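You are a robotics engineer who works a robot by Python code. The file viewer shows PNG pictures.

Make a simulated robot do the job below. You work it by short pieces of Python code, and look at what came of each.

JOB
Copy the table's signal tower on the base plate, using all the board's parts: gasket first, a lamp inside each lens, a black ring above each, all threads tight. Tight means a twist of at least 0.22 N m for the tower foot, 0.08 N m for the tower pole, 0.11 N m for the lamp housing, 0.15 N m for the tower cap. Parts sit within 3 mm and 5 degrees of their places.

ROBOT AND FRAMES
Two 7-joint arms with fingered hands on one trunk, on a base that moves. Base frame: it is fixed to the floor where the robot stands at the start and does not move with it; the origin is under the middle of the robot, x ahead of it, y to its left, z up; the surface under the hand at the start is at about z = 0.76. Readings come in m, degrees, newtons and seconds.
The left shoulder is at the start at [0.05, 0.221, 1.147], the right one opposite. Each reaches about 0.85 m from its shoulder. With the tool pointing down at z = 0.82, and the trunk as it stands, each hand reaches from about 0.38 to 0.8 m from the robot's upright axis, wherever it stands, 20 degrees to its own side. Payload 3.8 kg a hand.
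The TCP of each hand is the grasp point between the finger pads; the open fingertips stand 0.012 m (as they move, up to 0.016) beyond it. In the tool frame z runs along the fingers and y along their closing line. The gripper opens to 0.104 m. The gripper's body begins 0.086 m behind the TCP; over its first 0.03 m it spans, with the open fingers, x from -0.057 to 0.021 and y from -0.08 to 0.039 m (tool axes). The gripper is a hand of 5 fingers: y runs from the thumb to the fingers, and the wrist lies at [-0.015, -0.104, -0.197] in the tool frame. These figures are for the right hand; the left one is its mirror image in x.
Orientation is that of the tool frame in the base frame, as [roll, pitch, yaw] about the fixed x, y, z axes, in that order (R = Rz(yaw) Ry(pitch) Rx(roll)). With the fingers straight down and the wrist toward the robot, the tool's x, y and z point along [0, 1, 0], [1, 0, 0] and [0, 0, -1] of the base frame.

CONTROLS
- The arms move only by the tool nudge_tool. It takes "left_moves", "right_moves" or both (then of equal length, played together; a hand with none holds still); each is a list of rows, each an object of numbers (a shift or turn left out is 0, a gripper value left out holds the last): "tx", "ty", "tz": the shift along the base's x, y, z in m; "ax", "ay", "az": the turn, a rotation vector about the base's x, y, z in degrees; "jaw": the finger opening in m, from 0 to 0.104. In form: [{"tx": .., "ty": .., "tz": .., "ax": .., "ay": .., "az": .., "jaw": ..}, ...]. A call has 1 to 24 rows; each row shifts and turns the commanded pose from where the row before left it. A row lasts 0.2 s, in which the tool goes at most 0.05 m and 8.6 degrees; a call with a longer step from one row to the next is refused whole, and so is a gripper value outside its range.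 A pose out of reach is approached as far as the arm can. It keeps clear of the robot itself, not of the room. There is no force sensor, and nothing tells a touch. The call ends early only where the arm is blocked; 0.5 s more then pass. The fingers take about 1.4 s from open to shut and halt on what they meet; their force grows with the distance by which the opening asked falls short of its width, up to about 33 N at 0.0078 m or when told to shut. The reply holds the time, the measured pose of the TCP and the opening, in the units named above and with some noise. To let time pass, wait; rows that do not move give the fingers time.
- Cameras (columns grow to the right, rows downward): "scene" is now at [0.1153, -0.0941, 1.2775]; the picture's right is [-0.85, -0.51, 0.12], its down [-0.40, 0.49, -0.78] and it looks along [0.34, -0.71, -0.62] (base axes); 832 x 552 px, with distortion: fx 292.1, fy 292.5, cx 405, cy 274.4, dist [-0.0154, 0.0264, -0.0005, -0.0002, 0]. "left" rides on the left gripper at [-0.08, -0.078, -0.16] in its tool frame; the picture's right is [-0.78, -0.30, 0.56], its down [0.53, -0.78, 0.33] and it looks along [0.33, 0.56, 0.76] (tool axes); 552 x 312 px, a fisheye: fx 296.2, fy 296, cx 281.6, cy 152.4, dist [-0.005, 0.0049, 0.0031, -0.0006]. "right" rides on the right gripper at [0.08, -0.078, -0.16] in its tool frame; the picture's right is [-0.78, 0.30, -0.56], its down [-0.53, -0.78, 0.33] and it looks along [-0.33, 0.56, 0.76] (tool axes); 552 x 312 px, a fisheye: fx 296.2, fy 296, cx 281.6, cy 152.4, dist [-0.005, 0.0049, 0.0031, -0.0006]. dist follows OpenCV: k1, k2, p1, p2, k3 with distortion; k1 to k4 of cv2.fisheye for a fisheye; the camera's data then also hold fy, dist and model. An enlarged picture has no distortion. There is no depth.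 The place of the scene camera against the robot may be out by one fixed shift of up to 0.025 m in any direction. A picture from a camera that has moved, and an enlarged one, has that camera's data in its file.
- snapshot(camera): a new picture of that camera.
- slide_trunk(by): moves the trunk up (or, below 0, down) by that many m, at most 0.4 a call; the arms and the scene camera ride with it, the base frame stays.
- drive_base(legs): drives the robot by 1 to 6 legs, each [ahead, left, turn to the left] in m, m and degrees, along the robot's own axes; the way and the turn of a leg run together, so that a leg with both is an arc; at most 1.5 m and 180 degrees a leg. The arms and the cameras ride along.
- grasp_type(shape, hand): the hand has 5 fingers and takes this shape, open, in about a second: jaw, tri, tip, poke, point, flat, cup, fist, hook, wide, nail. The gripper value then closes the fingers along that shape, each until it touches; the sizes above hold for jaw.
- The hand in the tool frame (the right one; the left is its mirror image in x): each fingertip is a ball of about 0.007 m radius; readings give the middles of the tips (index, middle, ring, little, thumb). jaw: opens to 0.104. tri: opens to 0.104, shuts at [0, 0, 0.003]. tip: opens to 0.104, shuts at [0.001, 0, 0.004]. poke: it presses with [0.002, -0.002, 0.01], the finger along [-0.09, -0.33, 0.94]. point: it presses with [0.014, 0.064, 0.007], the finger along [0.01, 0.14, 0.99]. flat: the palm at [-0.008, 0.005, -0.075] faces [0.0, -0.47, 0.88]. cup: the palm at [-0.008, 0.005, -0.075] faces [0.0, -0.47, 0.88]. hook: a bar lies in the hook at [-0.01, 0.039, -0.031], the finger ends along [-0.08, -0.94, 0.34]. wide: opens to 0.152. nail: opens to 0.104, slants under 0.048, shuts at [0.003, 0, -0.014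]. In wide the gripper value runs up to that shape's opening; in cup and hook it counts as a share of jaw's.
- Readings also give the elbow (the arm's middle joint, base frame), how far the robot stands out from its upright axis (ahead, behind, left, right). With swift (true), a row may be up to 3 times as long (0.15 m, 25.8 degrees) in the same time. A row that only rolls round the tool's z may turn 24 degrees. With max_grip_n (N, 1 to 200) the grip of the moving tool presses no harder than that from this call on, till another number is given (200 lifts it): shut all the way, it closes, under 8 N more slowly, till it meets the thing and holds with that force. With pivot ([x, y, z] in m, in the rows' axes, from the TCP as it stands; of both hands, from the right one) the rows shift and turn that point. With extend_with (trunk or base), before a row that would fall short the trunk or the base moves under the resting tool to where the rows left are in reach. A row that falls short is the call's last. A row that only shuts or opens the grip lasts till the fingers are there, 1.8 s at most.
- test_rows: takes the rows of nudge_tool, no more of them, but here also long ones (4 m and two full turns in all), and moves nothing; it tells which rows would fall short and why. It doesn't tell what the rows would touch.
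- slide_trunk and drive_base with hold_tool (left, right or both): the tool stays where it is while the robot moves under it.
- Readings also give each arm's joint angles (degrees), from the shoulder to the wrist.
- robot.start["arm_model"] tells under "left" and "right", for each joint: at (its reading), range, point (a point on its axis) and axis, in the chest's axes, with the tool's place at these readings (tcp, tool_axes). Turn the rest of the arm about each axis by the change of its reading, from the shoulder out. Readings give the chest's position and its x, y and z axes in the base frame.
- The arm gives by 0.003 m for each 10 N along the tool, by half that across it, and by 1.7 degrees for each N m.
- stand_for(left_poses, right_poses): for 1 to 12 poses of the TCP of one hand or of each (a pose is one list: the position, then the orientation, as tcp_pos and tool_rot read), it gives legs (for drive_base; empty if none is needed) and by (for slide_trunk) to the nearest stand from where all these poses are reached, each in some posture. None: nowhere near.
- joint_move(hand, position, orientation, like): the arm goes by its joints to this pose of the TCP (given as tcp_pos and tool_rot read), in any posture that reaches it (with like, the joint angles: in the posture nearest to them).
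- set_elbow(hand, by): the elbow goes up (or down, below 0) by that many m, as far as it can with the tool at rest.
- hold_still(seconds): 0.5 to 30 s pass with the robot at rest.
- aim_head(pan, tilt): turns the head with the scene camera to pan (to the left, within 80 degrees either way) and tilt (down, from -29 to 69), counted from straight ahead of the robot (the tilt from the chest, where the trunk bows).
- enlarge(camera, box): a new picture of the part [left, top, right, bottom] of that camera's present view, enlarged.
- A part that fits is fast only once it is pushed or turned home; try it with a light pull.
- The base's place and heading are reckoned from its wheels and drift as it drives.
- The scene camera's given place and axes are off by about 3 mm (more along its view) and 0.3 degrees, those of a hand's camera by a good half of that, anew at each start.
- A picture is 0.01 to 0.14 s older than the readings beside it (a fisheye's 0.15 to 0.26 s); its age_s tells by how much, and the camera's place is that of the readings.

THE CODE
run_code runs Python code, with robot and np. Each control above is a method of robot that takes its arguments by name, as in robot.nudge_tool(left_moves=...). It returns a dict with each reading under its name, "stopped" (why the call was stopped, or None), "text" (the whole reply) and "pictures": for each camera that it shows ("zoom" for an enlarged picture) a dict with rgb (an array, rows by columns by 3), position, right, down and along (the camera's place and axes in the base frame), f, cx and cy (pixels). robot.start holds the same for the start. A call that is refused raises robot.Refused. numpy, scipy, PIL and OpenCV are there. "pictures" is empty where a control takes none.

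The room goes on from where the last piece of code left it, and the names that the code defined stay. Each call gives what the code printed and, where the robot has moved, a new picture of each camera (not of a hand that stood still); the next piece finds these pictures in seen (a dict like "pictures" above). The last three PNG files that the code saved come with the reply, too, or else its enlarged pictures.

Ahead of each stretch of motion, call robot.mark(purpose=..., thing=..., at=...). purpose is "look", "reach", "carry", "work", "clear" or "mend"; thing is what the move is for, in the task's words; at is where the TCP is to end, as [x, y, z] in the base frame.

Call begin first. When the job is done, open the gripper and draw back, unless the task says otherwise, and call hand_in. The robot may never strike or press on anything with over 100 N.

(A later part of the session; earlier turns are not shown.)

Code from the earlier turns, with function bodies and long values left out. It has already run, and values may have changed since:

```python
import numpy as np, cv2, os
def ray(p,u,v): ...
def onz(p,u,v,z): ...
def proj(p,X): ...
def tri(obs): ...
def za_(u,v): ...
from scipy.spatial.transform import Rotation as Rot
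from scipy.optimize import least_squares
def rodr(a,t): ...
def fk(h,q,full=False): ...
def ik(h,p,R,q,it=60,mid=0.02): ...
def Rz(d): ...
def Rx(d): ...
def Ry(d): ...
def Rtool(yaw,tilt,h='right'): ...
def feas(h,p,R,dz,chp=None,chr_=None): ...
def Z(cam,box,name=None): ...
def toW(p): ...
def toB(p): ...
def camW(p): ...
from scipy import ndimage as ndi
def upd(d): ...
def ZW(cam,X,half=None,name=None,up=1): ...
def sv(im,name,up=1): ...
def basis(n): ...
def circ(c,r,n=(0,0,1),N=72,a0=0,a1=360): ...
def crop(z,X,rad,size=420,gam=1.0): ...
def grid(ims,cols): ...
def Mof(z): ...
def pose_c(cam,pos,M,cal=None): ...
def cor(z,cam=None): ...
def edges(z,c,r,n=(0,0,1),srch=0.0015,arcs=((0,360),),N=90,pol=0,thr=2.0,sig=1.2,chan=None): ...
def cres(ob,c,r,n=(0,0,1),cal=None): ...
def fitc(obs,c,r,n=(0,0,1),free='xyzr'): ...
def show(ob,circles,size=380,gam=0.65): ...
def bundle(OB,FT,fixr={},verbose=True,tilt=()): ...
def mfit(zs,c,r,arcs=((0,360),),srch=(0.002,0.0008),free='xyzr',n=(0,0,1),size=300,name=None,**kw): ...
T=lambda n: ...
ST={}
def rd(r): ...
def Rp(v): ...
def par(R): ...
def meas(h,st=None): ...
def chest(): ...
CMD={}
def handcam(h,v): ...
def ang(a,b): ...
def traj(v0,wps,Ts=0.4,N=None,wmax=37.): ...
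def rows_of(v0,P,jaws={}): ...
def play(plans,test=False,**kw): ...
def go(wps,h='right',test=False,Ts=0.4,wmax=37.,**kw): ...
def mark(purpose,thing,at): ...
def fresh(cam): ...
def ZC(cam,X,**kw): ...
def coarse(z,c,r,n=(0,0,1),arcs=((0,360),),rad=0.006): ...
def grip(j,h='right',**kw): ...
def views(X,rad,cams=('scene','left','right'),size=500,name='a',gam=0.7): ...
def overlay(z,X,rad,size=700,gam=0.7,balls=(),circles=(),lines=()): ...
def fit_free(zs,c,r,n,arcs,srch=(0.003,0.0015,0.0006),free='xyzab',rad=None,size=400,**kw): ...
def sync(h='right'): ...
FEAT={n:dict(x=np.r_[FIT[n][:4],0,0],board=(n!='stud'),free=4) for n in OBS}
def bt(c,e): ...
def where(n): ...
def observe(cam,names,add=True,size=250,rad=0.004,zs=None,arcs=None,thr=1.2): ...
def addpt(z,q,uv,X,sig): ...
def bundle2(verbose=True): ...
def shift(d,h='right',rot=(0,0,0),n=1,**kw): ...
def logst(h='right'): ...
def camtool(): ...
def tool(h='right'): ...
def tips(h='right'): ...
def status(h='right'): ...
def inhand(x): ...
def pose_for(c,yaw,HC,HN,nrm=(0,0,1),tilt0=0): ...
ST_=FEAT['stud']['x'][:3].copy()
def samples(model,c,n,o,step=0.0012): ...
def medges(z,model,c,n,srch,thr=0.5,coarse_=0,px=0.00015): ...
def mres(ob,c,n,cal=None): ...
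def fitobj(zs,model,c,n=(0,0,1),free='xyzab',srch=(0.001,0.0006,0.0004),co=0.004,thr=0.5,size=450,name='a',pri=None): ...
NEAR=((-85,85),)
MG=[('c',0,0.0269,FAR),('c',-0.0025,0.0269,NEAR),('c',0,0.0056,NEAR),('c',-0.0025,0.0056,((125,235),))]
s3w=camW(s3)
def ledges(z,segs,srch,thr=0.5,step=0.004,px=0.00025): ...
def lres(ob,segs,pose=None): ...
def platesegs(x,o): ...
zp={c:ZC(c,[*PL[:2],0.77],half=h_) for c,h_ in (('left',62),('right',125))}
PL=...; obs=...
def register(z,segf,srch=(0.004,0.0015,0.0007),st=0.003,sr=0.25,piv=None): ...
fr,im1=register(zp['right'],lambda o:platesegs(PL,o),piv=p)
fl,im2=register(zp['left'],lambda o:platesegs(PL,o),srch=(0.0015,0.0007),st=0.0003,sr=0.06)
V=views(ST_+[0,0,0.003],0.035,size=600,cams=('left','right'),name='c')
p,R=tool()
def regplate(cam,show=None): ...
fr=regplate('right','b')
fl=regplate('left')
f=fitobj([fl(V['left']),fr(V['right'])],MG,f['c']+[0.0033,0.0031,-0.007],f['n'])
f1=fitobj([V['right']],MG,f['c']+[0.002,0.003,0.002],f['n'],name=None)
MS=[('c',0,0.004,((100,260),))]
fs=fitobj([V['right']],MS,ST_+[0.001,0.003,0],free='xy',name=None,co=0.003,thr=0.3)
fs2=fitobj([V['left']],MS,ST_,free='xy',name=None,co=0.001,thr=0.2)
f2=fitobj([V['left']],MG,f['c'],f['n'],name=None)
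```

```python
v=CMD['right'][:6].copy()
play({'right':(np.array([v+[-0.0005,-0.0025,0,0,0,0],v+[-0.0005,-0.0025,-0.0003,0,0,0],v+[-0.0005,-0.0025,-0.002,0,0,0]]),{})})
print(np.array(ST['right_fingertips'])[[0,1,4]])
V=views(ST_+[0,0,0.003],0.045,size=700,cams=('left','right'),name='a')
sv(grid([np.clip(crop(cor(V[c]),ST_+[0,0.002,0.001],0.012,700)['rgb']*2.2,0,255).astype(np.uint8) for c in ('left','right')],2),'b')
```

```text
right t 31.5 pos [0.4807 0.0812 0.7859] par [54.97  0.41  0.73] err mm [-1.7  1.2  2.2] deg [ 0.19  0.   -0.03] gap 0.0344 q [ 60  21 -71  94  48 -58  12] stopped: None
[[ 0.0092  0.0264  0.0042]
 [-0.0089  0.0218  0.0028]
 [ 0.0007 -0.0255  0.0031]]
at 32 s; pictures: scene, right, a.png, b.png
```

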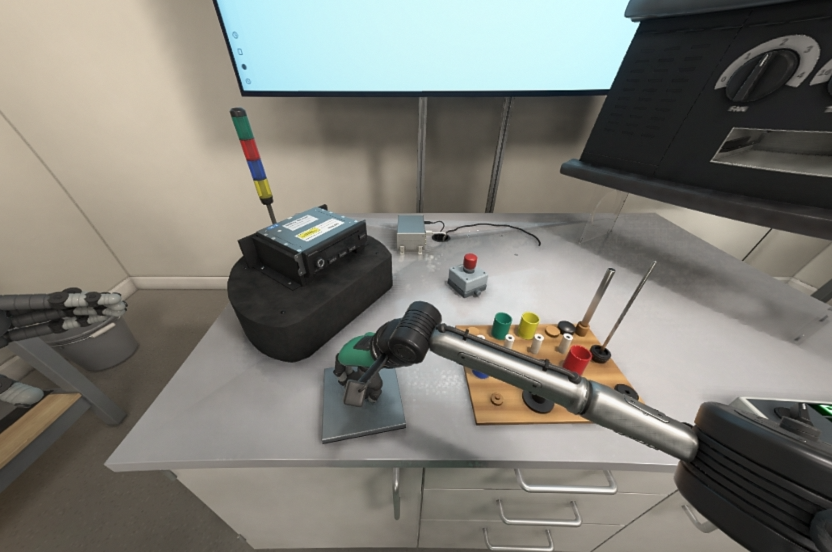

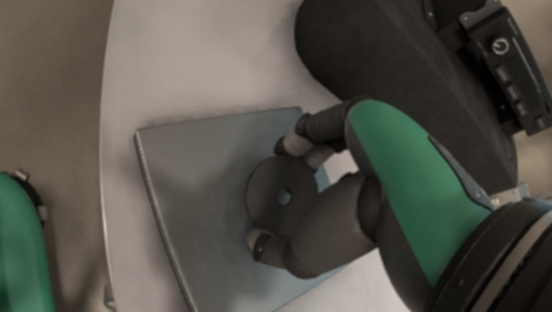

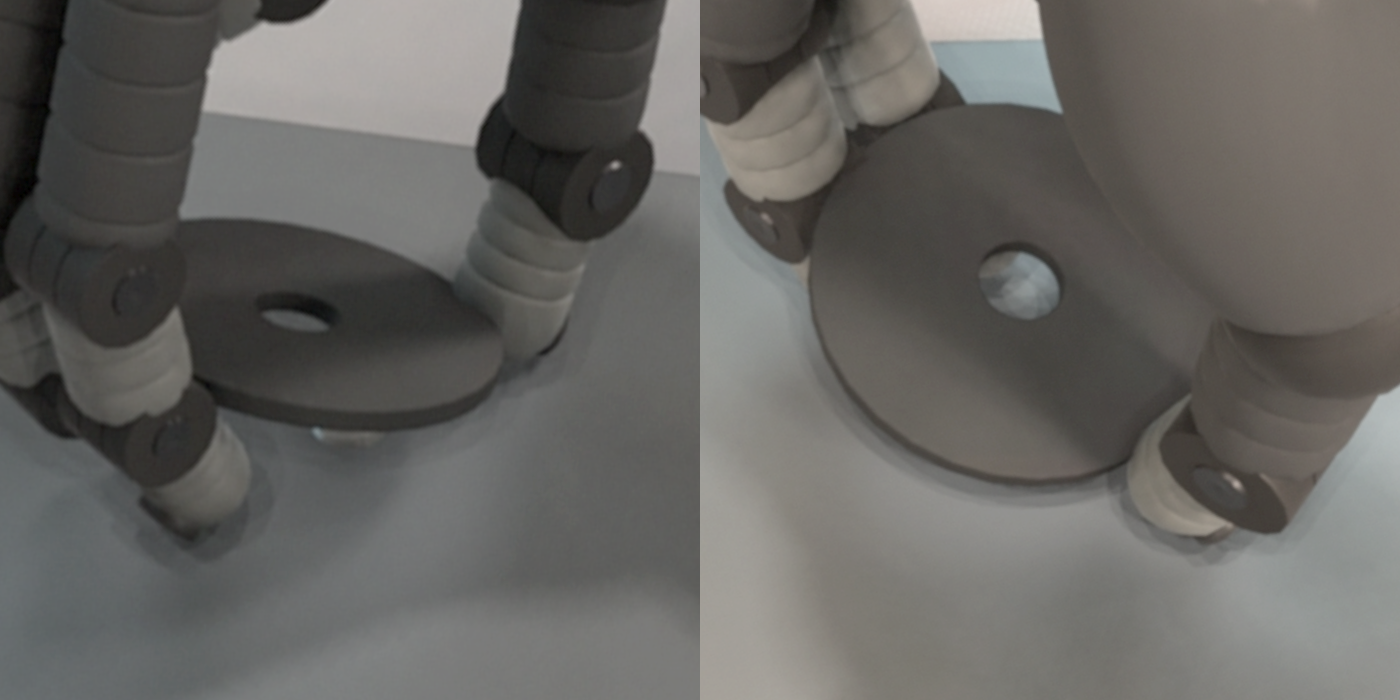

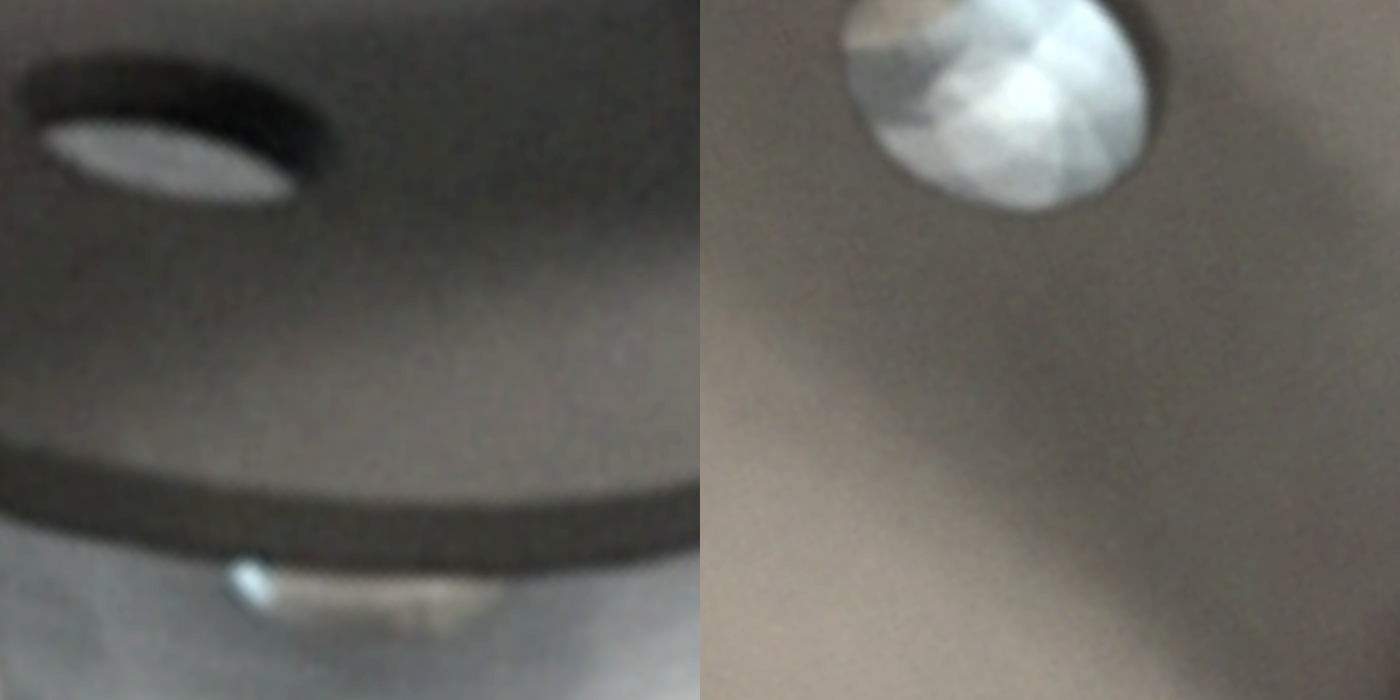

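```python
p,R=tool(); print(tips()[[0,1,4]])
fr=regplate('right','b'); fl=regplate('left')
ql=crop(cor(fl(V['left'])),ST_+[0,0,0.003],0.045,700); qr=crop(cor(V['right']),ST_+[0,0,0.003],0.045,700)
qr=dict(qr); zr0=cor(V['right']); zr1=cor(fr(V['right'])); Rr=Mof(zr1)@Mof(zr0).T
qr.update(position=zr1['position'],right=Rr@qr['right'],down=Rr@qr['down'],along=Rr@qr['along'])
c0,e=tri([(ql,298,312),(qr,320,280)]); print(c0,e)
f=fitobj([fl(V['left']),fr(V['right'])],MG,c0,(-0.17,-0.2,1),srch=(0.0015,0.001,0.0005),co=0.001); print('off',(f['c']-ST_)*1e3)
f1=fitobj([fr(V['right'])],MG,f['c'],f['n'],name=None,co=0.001); f2=fitobj([fl(V['left'])],MG,f['c'],f['n'],name=None,co=0.001)
```

```text
[[0.4883 0.108  0.7814]
 [0.5005 0.0939 0.7827]
 [0.4655 0.0607 0.7831]]
reg right [ 0.03 -5.04 -1.48] [2.781 0.506 0.036] n [10 34 33 30] res 0.07
reg left [-0.02 -0.06  0.02] [-0.025  0.11  -0.001] n [29 31  2 26] res 0.05
[0.4874 0.0807 0.7906] [0.0002062161083065476, 0.00020621610830645788]
fit [0.4871 0.0807 0.7907] lean deg [ -6.73 -14.19] res [('left', 121, 0.1), ('right', 134, 0.15)]
off [ 6.8845 -0.4274  6.5165]
fit [0.4872 0.0808 0.7903] lean deg [ -6.76 -17.83] res [('right', 114, 0.07)]
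fit [0.4848 0.0854 0.7944] lean deg [ -6.02 -14.32] res [('left', 126, 0.06)]
at 32 s; pictures: b.png, a.png
```

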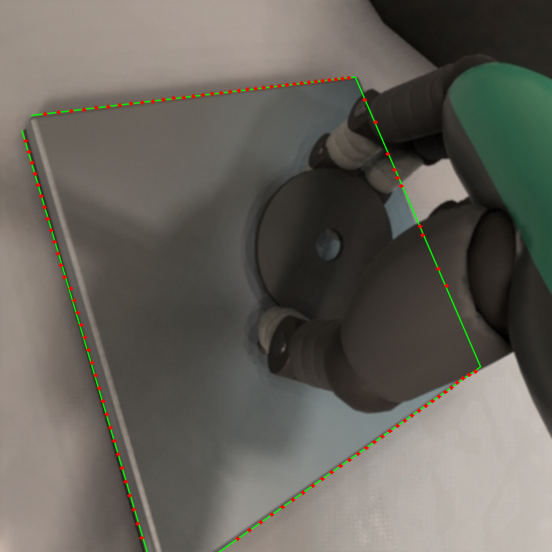

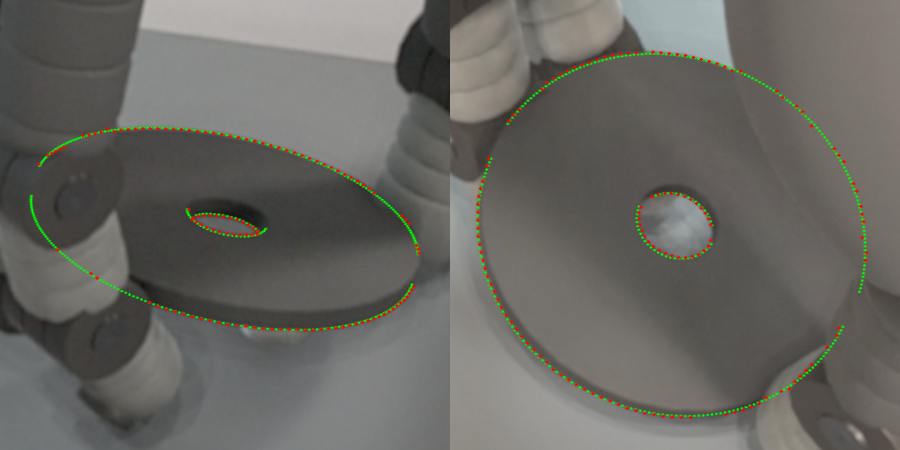

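```python
def register(z,segf,srch=(0.004,0.0015,0.0007),st=0.003,sr=0.25,piv=None):
    z0=z; p0,M0=z['position'],Mof(z); d=np.zeros(6); piv=p0 if piv is None else piv
    def mk(d):
        R_=Rot.from_rotvec(d[3:]).as_matrix(); return piv+R_@(p0-piv)+d[:3],R_@M0
    sg=np.r_[[st]*3,[np.radians(sr)]*3]; segs=segf(p0)
    for s_ in srch:
        p,M=mk(d); z=dict(z0,position=p,right=M[:,0],down=M[:,1],along=M[:,2]); ob=ledges(z,segs,s_)
        def f(d,k):
            p,M=mk(d); e=lres(ob,segs,pose_c(z0['cam'],p,M))/k; return np.r_[0.5*np.sign(e)*np.sqrt(np.log1p(e*e)),d/sg]
        for k in (s_/3,0.00025): d=least_squares(f,d,x_scale=sg,args=(k,)).x
    p,M=mk(d); e=lres(ob,segs,pose_c(z0['cam'],p,M))
    print('reg',z0['cam'],(d[:3]*1e3).round(2),np.degrees(d[3:]).round(3),'n',np.bincount(ob['I'],minlength=len(segs)),'res',np.median(np.abs(e)*1e3).round(2))
    im=z0['rgb'].copy(); zc=cor(dict(z0,position=p,right=M[:,0],down=M[:,1],along=M[:,2]))
    for a in segs: cv2.polylines(im,[np.round(proj(zc,np.array(a))*16).astype(np.int32)],False,(0,255,0),1,cv2.LINE_AA,4)
    for u in ob['uv']: cv2.circle(im,tuple(np.round(u*16).astype(int)),24,(255,0,0),-1,cv2.LINE_AA,4)
    return (lambda y:dict(y,position=p,right=M[:,0],down=M[:,1],along=M[:,2])),im
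v=CMD['right'][:6].copy()
play({'right':(np.array([v+[-0.002,-0.0003,0.0012,0,0,0],v+[-0.0072,-0.001,0.0012,0,0,0]]),{})},max_grip_n=2)
print(np.array(ST['right_fingertips'])[[0,1,4]])
V=views(ST_+[0,0,0.003],0.045,size=700,cams=('left','right'),name='b')
fr=regplate('right'); fl=regplate('left')
f=fitobj([fl(V['left']),fr(V['right'])],MG,f['c']+[-0.007,-0.001,0],f['n'],srch=(0.0015,0.001,0.0005),co=0.004); print('off',(f['c']-0.0025*f['n']-ST_)*1e3)
```

```text
right t 32.4 pos [0.4744 0.0795 0.7861] par [54.93  0.5   0.78] err mm [-0.8  0.5  1.3] deg [ 0.19  0.11 -0.07] gap 0.035 q [ 59  22 -72  95  48 -59  13] stopped: None
[[ 0.0082  0.0272  0.005 ]
 [-0.0087  0.0211  0.0029]
 [ 0.0013 -0.0264  0.0033]]
reg right [-0.24 -2.07 -1.13] [ 0.008  0.046 -0.   ] n [13 34 33 28] res 0.04
reg left [-0.13 -0.09 -0.04] [-0.008  0.054 -0.039] n [31 31  1 23] res 0.06
fit [0.4793 0.0814 0.7927] lean deg [ -6.58 -14.08] res [('left', 129, 0.12), ('right', 129, 0.13)]
off [-0.6084  0.9473  6.1551]
at 32 s; pictures: scene, right, b.png, a.png
```

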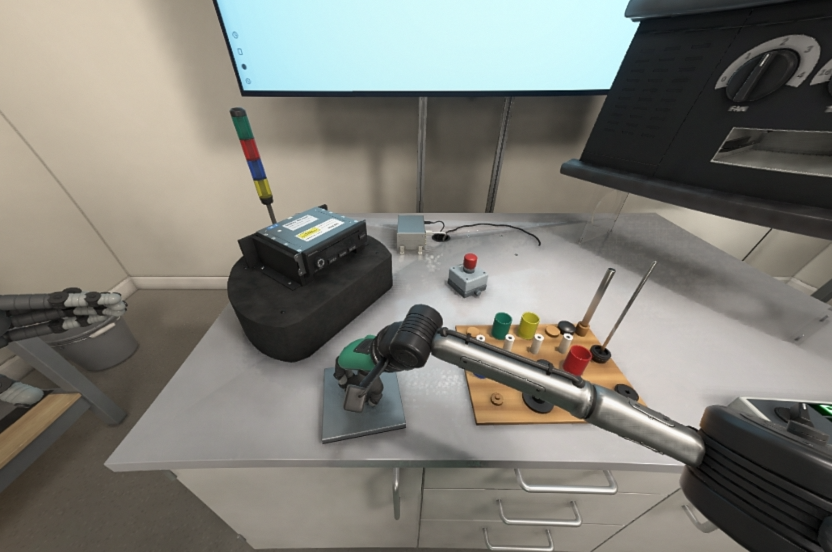

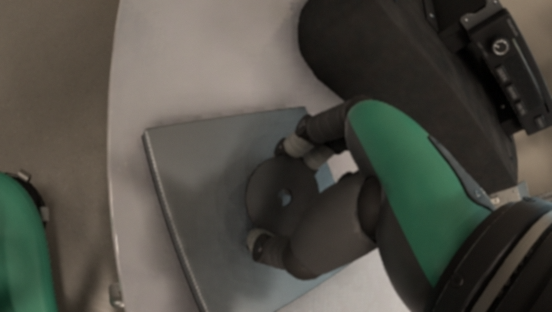

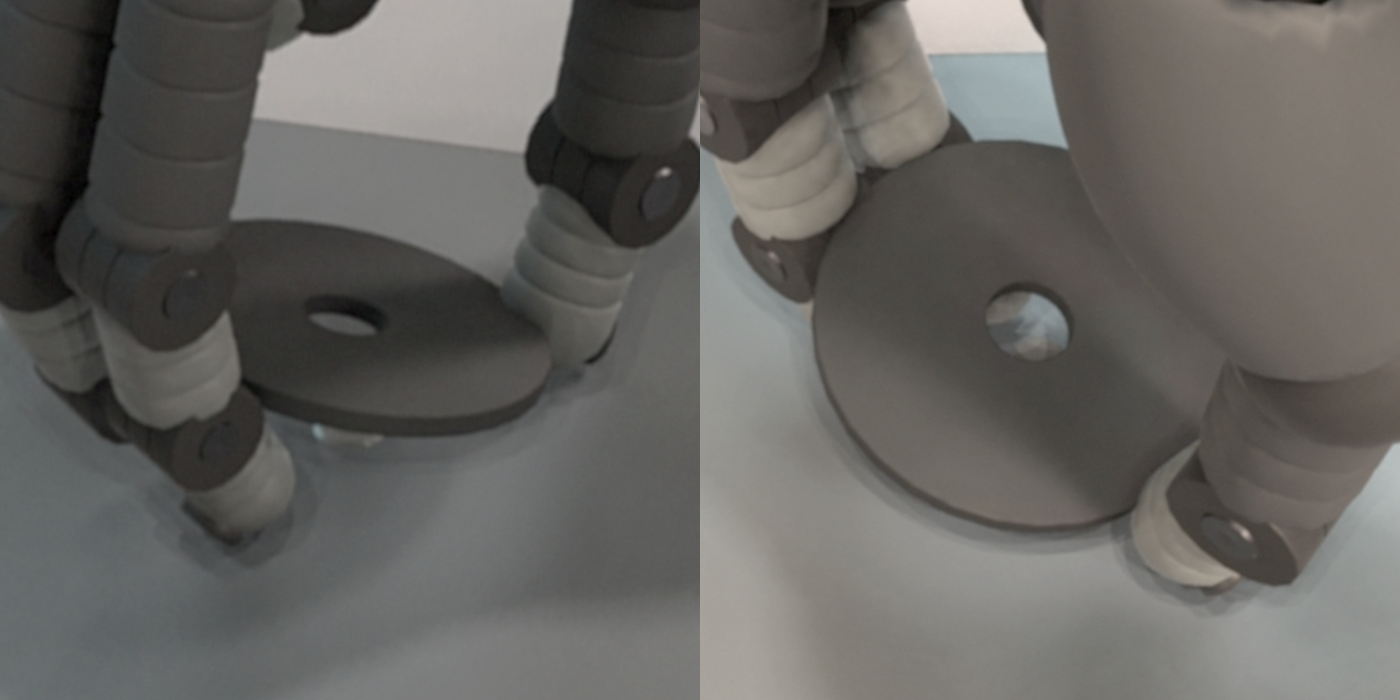

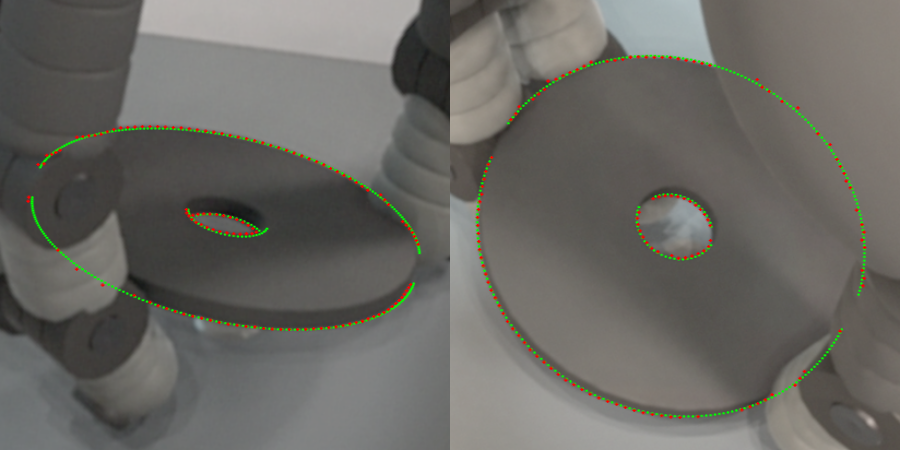

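```python
shift([0,-0.002,-0.0003])
mark('clear','gasket',CMD['right'])
grip(0.066)
V=views(ST_+[0,0,-0.003],0.045,size=700,cams=('left','right'),name='b')
```

```text
right t 32.9 pos [0.4748 0.0777 0.786 ] par [55.03  0.43  0.77] err mm [-0.4  0.8  1.4] deg [0.16 0.04 0.03] gap 0.0344 q [ 59  22 -71  96  48 -59  13] stopped: None
right t 34.6 pos [0.474  0.077  0.7864] par [54.97  0.4   0.71] err mm [-1.2  0.1  1.8] deg [ 0.19 -0.01 -0.03] gap 0.0682 q [ 59  22 -71  96  48 -59  13] stopped: None
[[ 0.009   0.0403  0.0041]
 [-0.0083  0.0422  0.0035]
 [ 0.0003 -0.0403  0.0025]]
at 35 s; pictures: scene, right, b.png
```

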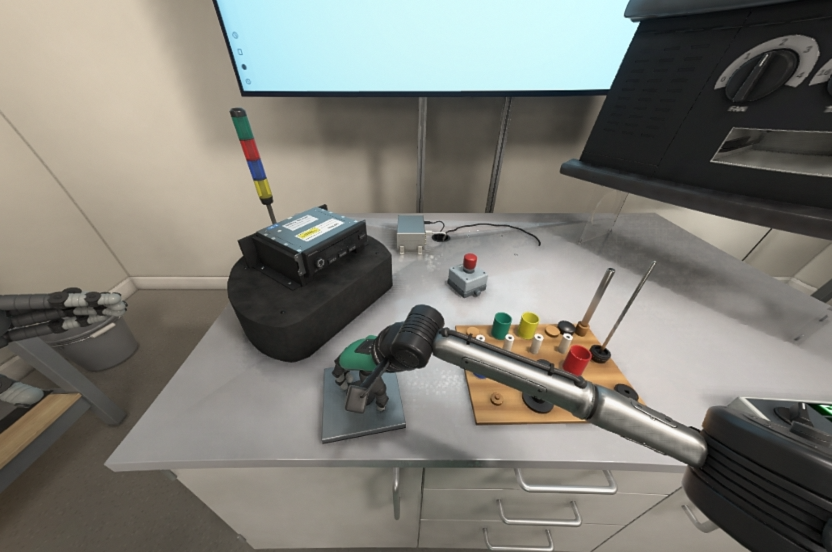

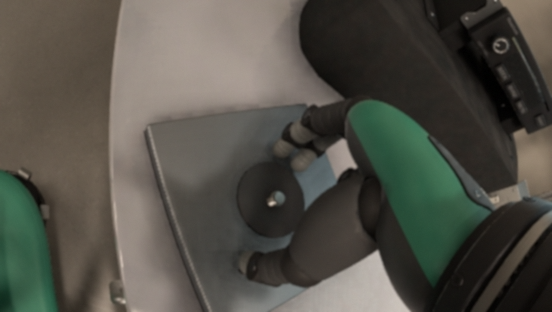

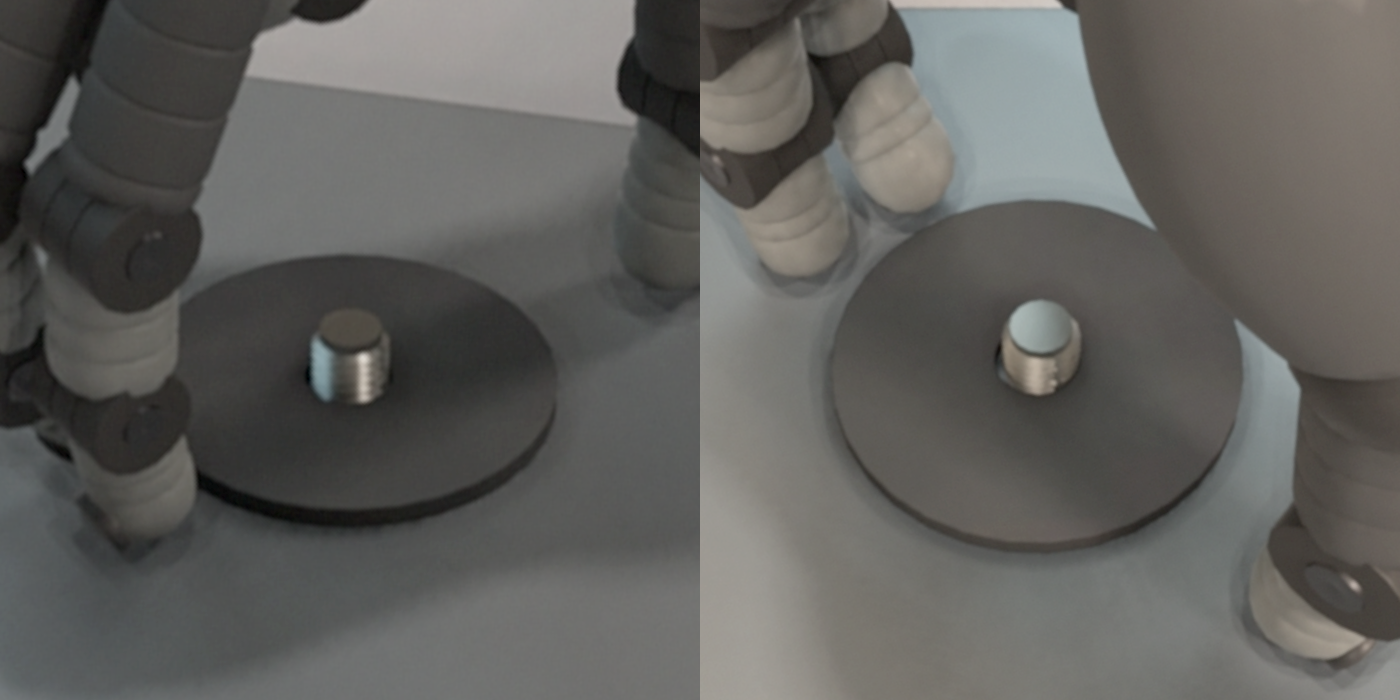

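```python
print(ST['text'])
fr=regplate('right'); fl=regplate('left')
f=fitobj([fl(V['left']),fr(V['right'])],MG,np.r_[ST_[:2],0.776],(0,0,1),co=0.002,name=None); GASK=f['c']
IM=observe('right',['stud'],arcs=((-60,60),(110,250)))+observe('left',['stud'])
sv(grid(IM,2),'a')
bundle2(2)
```

```text
time: 34.6
left_tcp_pos: [0.2304, -0.343, 1.0022]
left_tool_rot: [151.3, 64.1, 77.9]
left_finger_gap: 0.104
left_shape: jaw
left_fingertips: [[-0.0059, 0.0579, 0.004], [0.0112, 0.0588, 0.004], [0.0272, 0.0604, 0.0004], [0.0431, 0.0568, -0.0188], [0.0002, -0.0598, 0.0021]]
left_joint angles: [118.7, 113.4, -120.5, 104.4, 163.0, -51.8, -27.1]
left_elbow: [-0.2258, -0.3182, 1.1017]
right_tcp_pos: [0.3589, -0.6248, 0.7861]
right_tool_rot: [-179.2, -0.4, 157.4]
right_finger_gap: 0.0682
right_shape: tri
right_fingertips: [[0.009, 0.0403, 0.0041], [-0.0083, 0.0422, 0.0035], [-0.0248, -0.0073, -0.0572], [-0.0364, -0.0081, -0.0624], [0.0003, -0.0403, 0.0025]]
right_joint angles: [59.0, 22.4, -71.4, 95.6, 47.5, -58.8, 12.6]
right_elbow: [0.244, -1.0393, 0.9769]
right joints allow a turn about the tool's z of: [100.0, -100.0]
trunk travel left (down, up): [-0.225, 0.231]
robot x, y, heading: [-0.0877, -0.8011, 12.3]
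stands out: [0.541, 0.375, 0.616, 0.377]
chest position: [-0.0783, -0.7971, 1.1523]
chest axes: [[0.9673, 0.2109, -0.1407], [-0.213, 0.9771, 0.0002], [0.1375, 0.0298, 0.99]]
head pan, tilt: [-0.1, 28.0]
reg right [-0.49 -2.17 -1.8 ] [ 0.118 -0.111 -0.002] n [20 34 31 18] res 0.06
reg left [0.03 0.04 0.12] [ 0.021 -0.037  0.005] n [26 32 35 26] res 0.1
fit [0.4803 0.0807 0.7762] lean deg [-1.19  0.43] res [('left', 89, 0.07), ('right', 124, 0.06)]
right stud shift mm [1.41 1.4 ] res 0.029 True
left stud shift mm [ 0.28 -0.74] res 0.038 True
scene [0.14 0.41 0.48] [ 0.117 -0.02   0.209] +- [1.97 1.97 2.91]
left [ 0.18 -0.74 -0.14] [-0.093 -0.108  0.026] +- [0.62 0.6  0.59]
right [1.4  0.18 1.6 ] [-0.035 -0.14  -0.016] +- [0.33 0.35 0.48]
shift [  0.25  -0.44 -12.93] [] +- [2.69 2.11 2.45]
board 1 [-0.0028  0.0013  0.0096]
blue [ 0.5323 -0.1506  0.819 ] [0.0183 0.     0.    ] [0.32 0.26 0.45] [0.05 0.05 0.04 0.02 0.05]
brass [ 0.4634 -0.3621  0.7783] [0.0115 0.     0.    ] [0.36 0.29 0.55] [0.04 0.04 0.05]
foot [ 0.4696 -0.2404  0.7763] [0.027 0.    0.   ] [0.32 0.27 0.53] [0.05 0.07 0.05]
gasket [ 0.4686 -0.1652  0.7804] [0.027 0.    0.   ] [0.3  0.25 0.43] [0.04 0.1  0.05 0.1  0.05]
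gk2 [ 0.4654 -0.163   0.7837] [ 0.0269 -0.4007  0.3281] [0.35 0.29 0.43] [0.06 0.06 0.06 0.08]
green [ 0.6298 -0.2128  0.819 ] [0.0182 0.     0.    ] [0.38 0.29 0.5 ] [0.07 0.02 0.02 0.1  0.08]
housing [ 0.5623 -0.3991  0.7893] [0.0182 0.     0.    ] [0.42 0.32 0.62] [0.03 0.02 0.03 0.01 0.03]
lamp1 [ 0.5787 -0.1535  0.813 ] [0.0086 0.     0.    ] [0.34 0.27 0.43] [0.06 0.04 0.03 0.04 0.11 0.09]
lamp2 [ 0.5796 -0.2136  0.813 ] [0.0086 0.     0.    ] [0.35 0.27 0.47] [0.03 0.04 0.02 0.04 0.11 0.04 0.13]
lamp3 [ 0.5805 -0.2737  0.813 ] [0.0086 0.     0.    ] [0.36 0.28 0.5 ] [0.07 0.05 0.03 0.02 0.04]
lamp4 [ 0.5815 -0.3339  0.8129] [0.0086 0.     0.    ] [0.38 0.3  0.55] [0.03 0.04 0.06 0.02 0.08 0.03]
red [ 0.5357 -0.335   0.8191] [0.0183 0.     0.    ] [0.36 0.29 0.54] [0.06 0.04 0.04 0.07]
ringA [ 0.5298 -0.2145  0.7821] [0.0185 0.     0.    ] [0.34 0.27 0.5 ] [0.06 0.07 0.03]
ringB [ 0.5303 -0.2745  0.7823] [0.0185 0.     0.    ] [0.35 0.28 0.52] [0.04 0.05 0.03]
ringF [ 0.4807 -0.4064  0.7744] [0.0185 0.     0.    ] [0.39 0.31 0.6 ] [0.03 0.03 0.06 0.03]
stud [0.4805 0.082  0.7844] [0.004 0.    0.   ] [0.33 0.3  0.33] [0.02 0.02 0.02 0.05 0.03 0.03 0.03]
yellow [ 0.6306 -0.2728  0.8191] [0.0182 0.     0.    ] [0.4  0.3  0.54] [0.02 0.03 0.04 0.03]
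left [0.299 0.492 1.121] [-0.05  0.03  0.  ] [-0.011 -0.019  0.01 ]
left [0.3   0.492 1.12 ] [-0.01  0.    0.02] [ 0.013 -0.015 -0.013]
left [0.3   0.492 1.12 ] [-0.02 -0.02  0.02] [ 0.01  -0.012 -0.002]
left [0.301 0.493 1.12 ] [-0.04  0.06  0.06] [-0.033 -0.016  0.027]
left [ 0.345 -0.16   1.248] [ 0.12 -0.11 -0.1 ] [ 0.011  0.05  -0.019]
right [ 0.247 -0.418  1.216] [ 0.04  0.14 -0.2 ] [-0.022 -0.026  0.021]
right [ 0.29  -0.121  0.918] [ 0.49 -0.57 -0.03] [ 0.097  0.091 -0.016]
right [0.366 0.06  0.948] [-0.22  0.29 -0.04] [-0.041 -0.031  0.004]
right [ 0.462 -0.054  0.993] [-0.11 -0.04  0.3 ] [-0.011 -0.028 -0.012]
scene [0.173 0.002 1.282] [-0.02  0.01  0.02] [ 0.001 -0.007 -0.001]
scene [0.173 0.002 1.281] [ 0.02 -0.01 -0.05] [-0.002  0.01  -0.   ]
scene [0.174 0.002 1.278] [-0.    0.    0.03] [ 0.001 -0.003  0.002]
at 35 s; pictures: a.png
```

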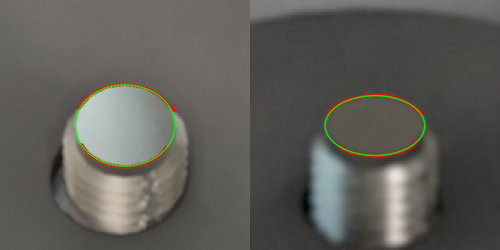

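```python
ST_=FEAT['stud']['x'][:3].copy()
zp['right']=ZC('right',[*PL[:2],0.77],half=125); zp['left']=ZC('left',[*PL[:2],0.77],half=62)
PL[:2]=ST_[:2]
for s_ in (0.002,0.001,0.0006):
    obs=[ledges(zp[c],platesegs(PL,zp[c]['position']),s_) for c in ('scene','left','right')]
    pr=np.array([*ST_[:2],10.5,0.7737,0.760,0.0695,0.070]); sgp=np.array([.0003,.0003,5,.001,.001,.0003,.0003])
    PL=least_squares(lambda x:np.r_[np.concatenate([lres(o,platesegs(x,o['pos'])) for o in obs])*1e3,0.5*(x-pr)/sgp],PL,loss='soft_l1',f_scale=0.3,x_scale=sgp).x
print(PL,[np.median(np.abs(lres(o,platesegs(PL,o['pos']))))*1e3 for o in obs])
F0=where('foot')
H=np.r_[F0[:2],0.822,70,0,0]
mark('reach','tower foot',np.r_[F0[:2],0.7915])
v=CMD['right'][:6].copy()
go([(v+[0,-0.005,0.04,0,0,0],0.6,None),(np.r_[0.47,-0.215,0.85,68,0,0],1,0.042),(H,0.5,None)],max_grip_n=12)
IM=observe('right',['foot','ringA','ringB'])+observe('scene',['lamp1','lamp2','green'])+observe('left',['stud'])
sv(grid(IM,4),'b')
V=views(F0+[0,0,0.02],0.045,size=600)
```

```text
[ 0.4797  0.082  10.4568  0.7737  0.7596  0.0698  0.0689] [np.float64(0.1696643230718331), np.float64(0.1838392483413387), np.float64(0.10722896417436623)]
right t 37.6 pos [ 0.4683 -0.2392  0.8237] par [70.1   0.46 -0.18] err mm [-1.4  1.2  1.7] deg [0.32 0.37 0.1 ] gap 0.0418 q [ 51  68 -55 102 100 -58 -50] stopped: None
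right foot shift mm [-0.54  0.13] res 0.033 True
right ringA shift mm [-0.43 -0.09] res 0.061 True
right ringB shift mm [-0.55 -0.2 ] res 0.045 True
scene lamp1 shift mm [0.15 0.16] res 0.038 True
scene lamp2 shift mm [0.12 0.06] res 0.04 True
scene green shift mm [ 0.35 -0.03] res 0.017 True
left stud shift mm [-0.02 -0.54] res 0.029 True
at 38 s; pictures: scene, right, b.png, a.png
```

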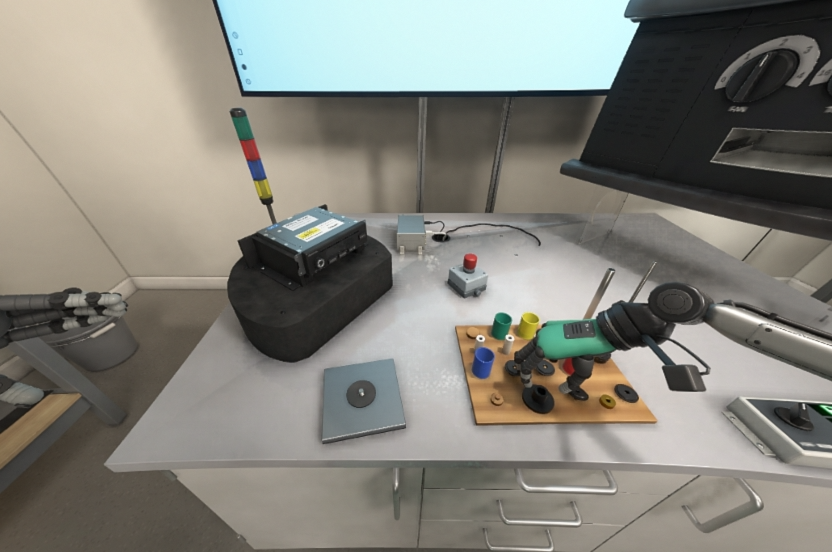

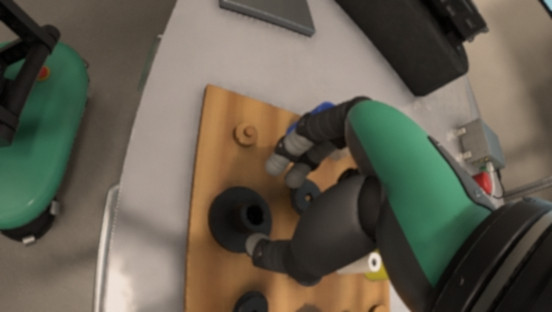

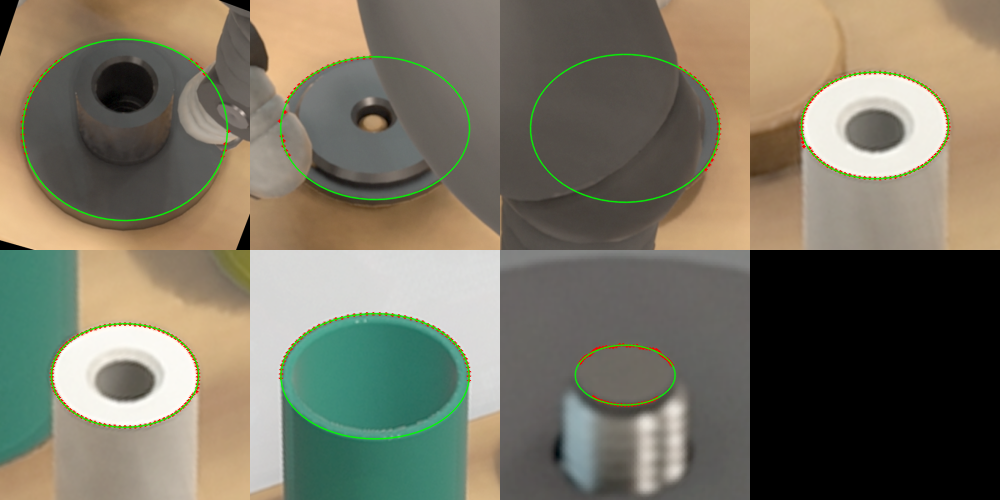

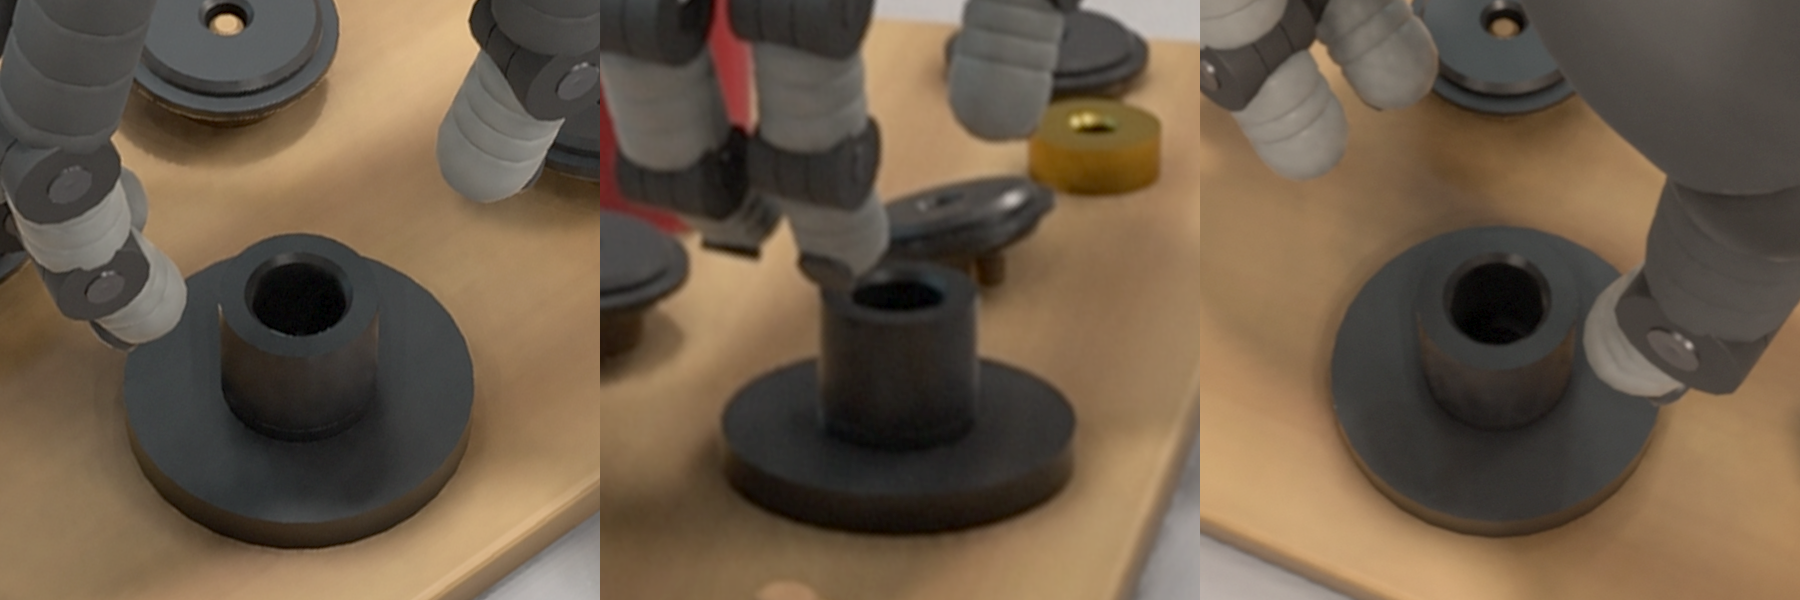

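```python
def rebase(k=1.0,h='right'):
    p,R=tool(h); e=par(R); e[0]+=360*np.round((CMD[h][3]-e[0])/360); CMD[h][:6]+=k*(np.r_[p,e]-CMD[h][:6])
rebase(0.9)
bundle2(0)
F0=where('foot'); ST_=FEAT['stud']['x'][:3].copy(); print(F0,ST_)
a=fitobj(V,[('c',0,0.027,NEAR)],F0-[0,0,0.0065],free='xyz',co=0.001,name=None)
b=fitobj(V,[('c',0,0.0117,((130,230),)),('c',0,0.008,((-60,60),))],F0+[0,0,0.0215],free='xyz',co=0.001,name=None,thr=0.3)
sv(grid(a['ims']+b['ims'],3),'a')
G=np.r_[F0[:2]+[-0.0003,0],0.7915,70,0,0]
go([(G,0.25,None)])
grip(0,max_grip_n=7)
V=views(F0+[0,0,0.01],0.045,size=600,name='b')
```

```text
board 1 [-0.0028  0.0013  0.0093]
[ 0.4694 -0.2404  0.7764] [0.4805 0.0818 0.7844]
fit [ 0.4696 -0.2404  0.7699] lean deg [0. 0.] res [('scene', 67, 0.03), ('left', 62, 0.07), ('right', 30, 0.18)]
fit [ 0.4696 -0.2406  0.7978] lean deg [0. 0.] res [('scene', 20, 0.04), ('left', 20, 0.05), ('right', 10, 0.09)]
right t 38.9 pos [ 0.4698 -0.2404  0.7919] par [70.06 -0.11  0.02] err mm [0.7 0.  0.4] deg [-0.06 -0.1   0.06] gap 0.0418 q [ 49  66 -56 100  99 -55 -52] stopped: None
right t 41.1 pos [ 0.4698 -0.2402  0.7922] par [70.08 -0.12 -0.01] err mm [0.8 0.1 0.7] deg [-0.03 -0.11  0.08] gap 0.014 q [ 49  66 -56 100  99 -55 -52] stopped: None
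[[ 0.009   0.0139  0.0047]
 [-0.0091  0.0127  0.0041]
 [ 0.0001 -0.0184  0.003 ]]
at 41 s; pictures: scene, right, a.png, b.png
```

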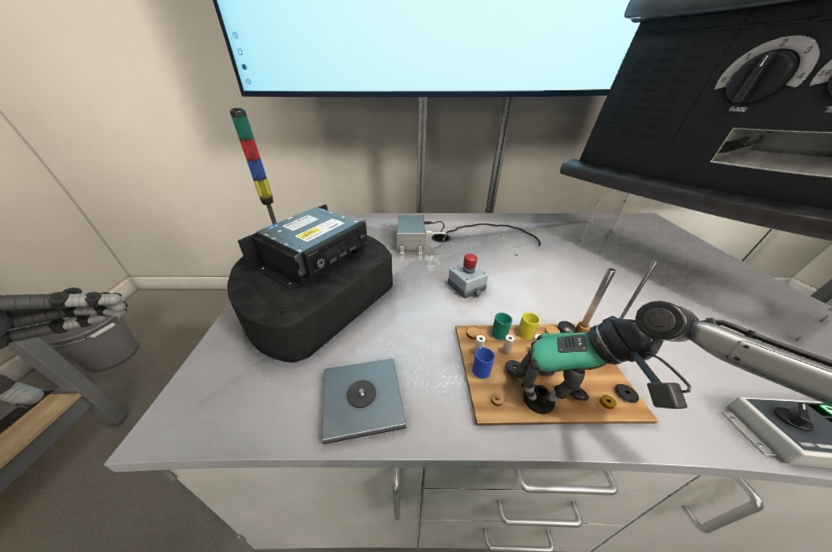

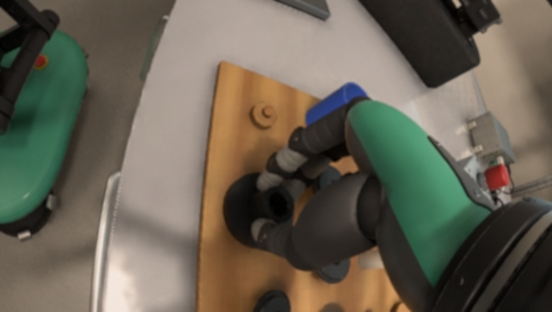

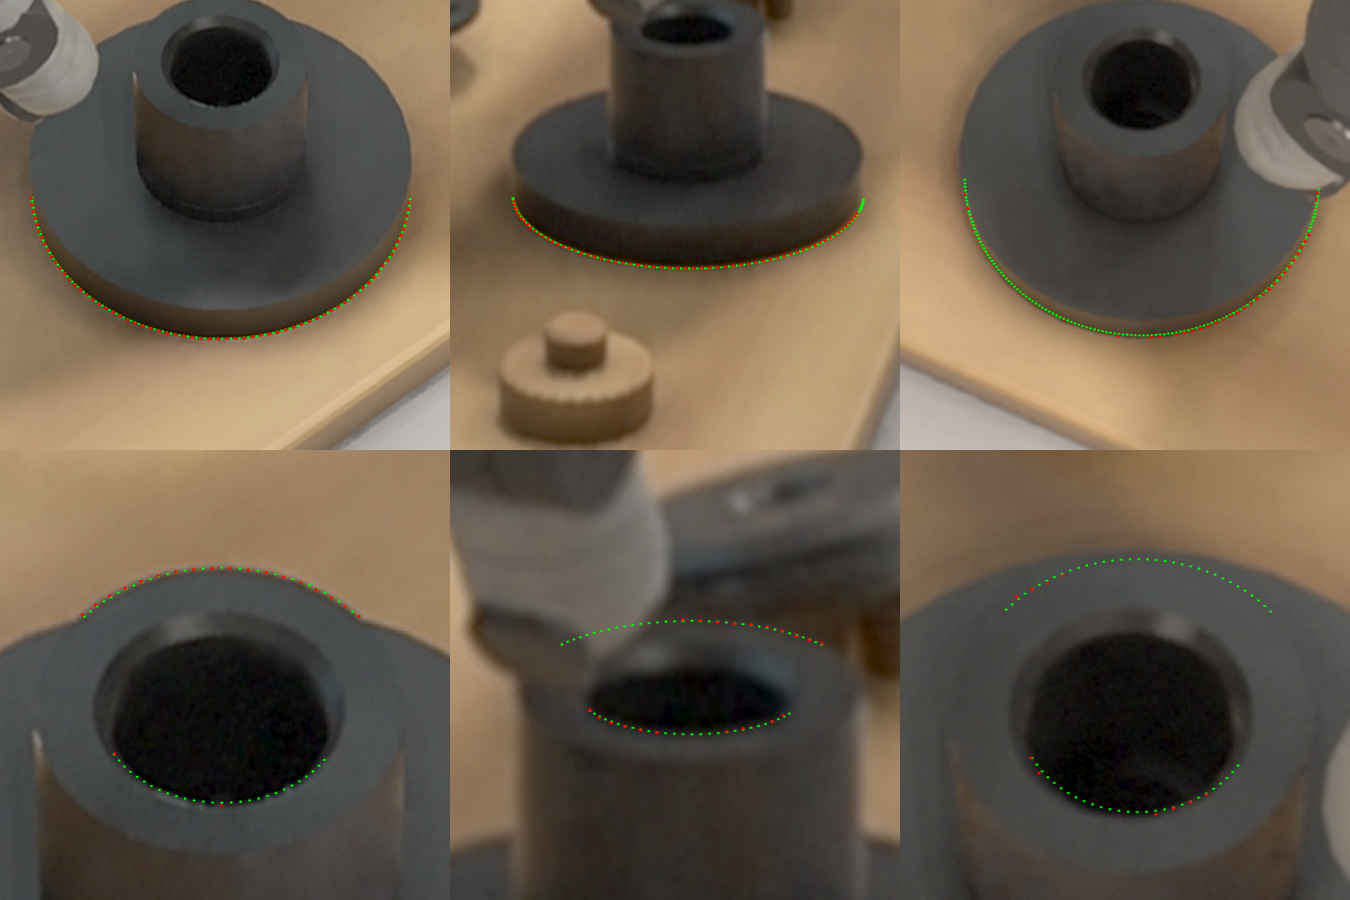

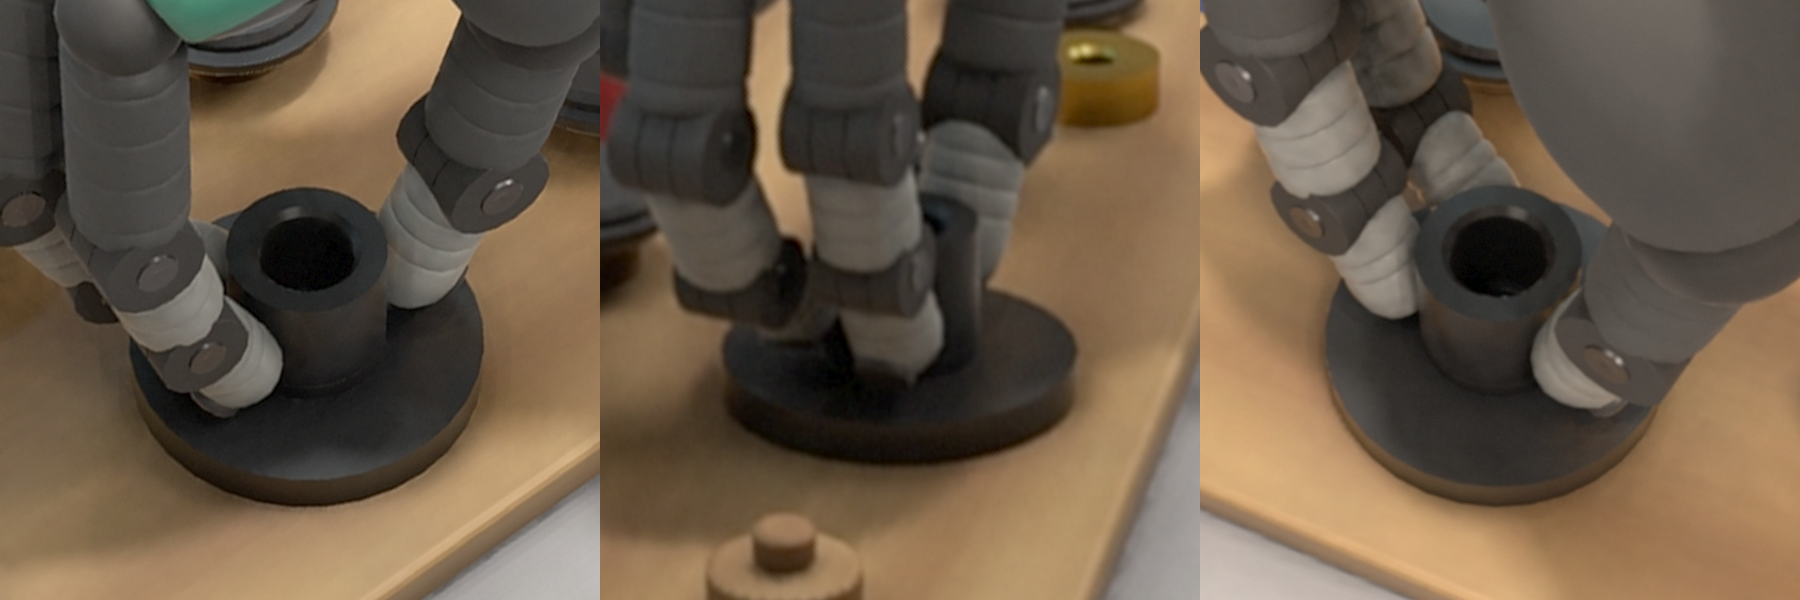

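```python
sc=cor(fresh('scene'),'scene'); print('stand',[onz(sc,u,v,0.76).round(3) for u,v in [(278,359),(305,359),(392,285),(240,325)]])
MF=[('c',0,0.027,NEAR),('c',0.0064,0.027,((95,265),)),('c',0.0279,0.008,((-70,70),)),('c',0.0279,0.0117,((-60,60),))]
f=fitobj(V,MF,np.r_[F0[:2],0.77],co=0.003,name='b',thr=0.3)
def held(f):
    p,R=tool(); HC,HN=R.T@(f['c']-p),R.T@f['n']; print('in hand',(HC*1e3).round(2),HN.round(4)); return HC,HN
HC,HN=held(f)
v=CMD['right'][:6].copy()
H=pose_for(ST_+[0,0,0.005],140,HC,np.array([0,0,-1.])); print(H)
wp=[(v+[0,0,0.016,0,0,0],0.2,None),(np.r_[0.47,-0.21,0.85,76,0,0],0.7,None),(np.r_[H[0],H[1]-0.015,0.845,136,0,0],1,None),(H,0.4,None)]
go(wp,test=True)
```

```text
stand [array([0.57 , 0.271, 0.76 ]), array([0.57 , 0.214, 0.76 ]), array([0.824, 0.037, 0.76 ]), array([0.67 , 0.397, 0.76 ])]
fit [ 0.4692 -0.2401  0.7717] lean deg [ 0.27 -0.16] res [('scene', 65, 0.15), ('left', 107, 0.06), ('right', 104, 0.06)]
in hand [ 0.65 -0.09 20.54] [-0.0074 -0.0009 -1.    ]
[  0.4808   0.0824   0.81   140.       0.       0.    ]
16 rows: every row is in reach
right fingertips at the last pose, as now bent (base frame): [[0.349, -0.62, 0.804], [0.358, -0.605, 0.805], [0.383, -0.6, 0.871], [0.389, -0.591, 0.876], [0.381, -0.627, 0.806]]
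at 41 s; pictures: scene, b.png
```

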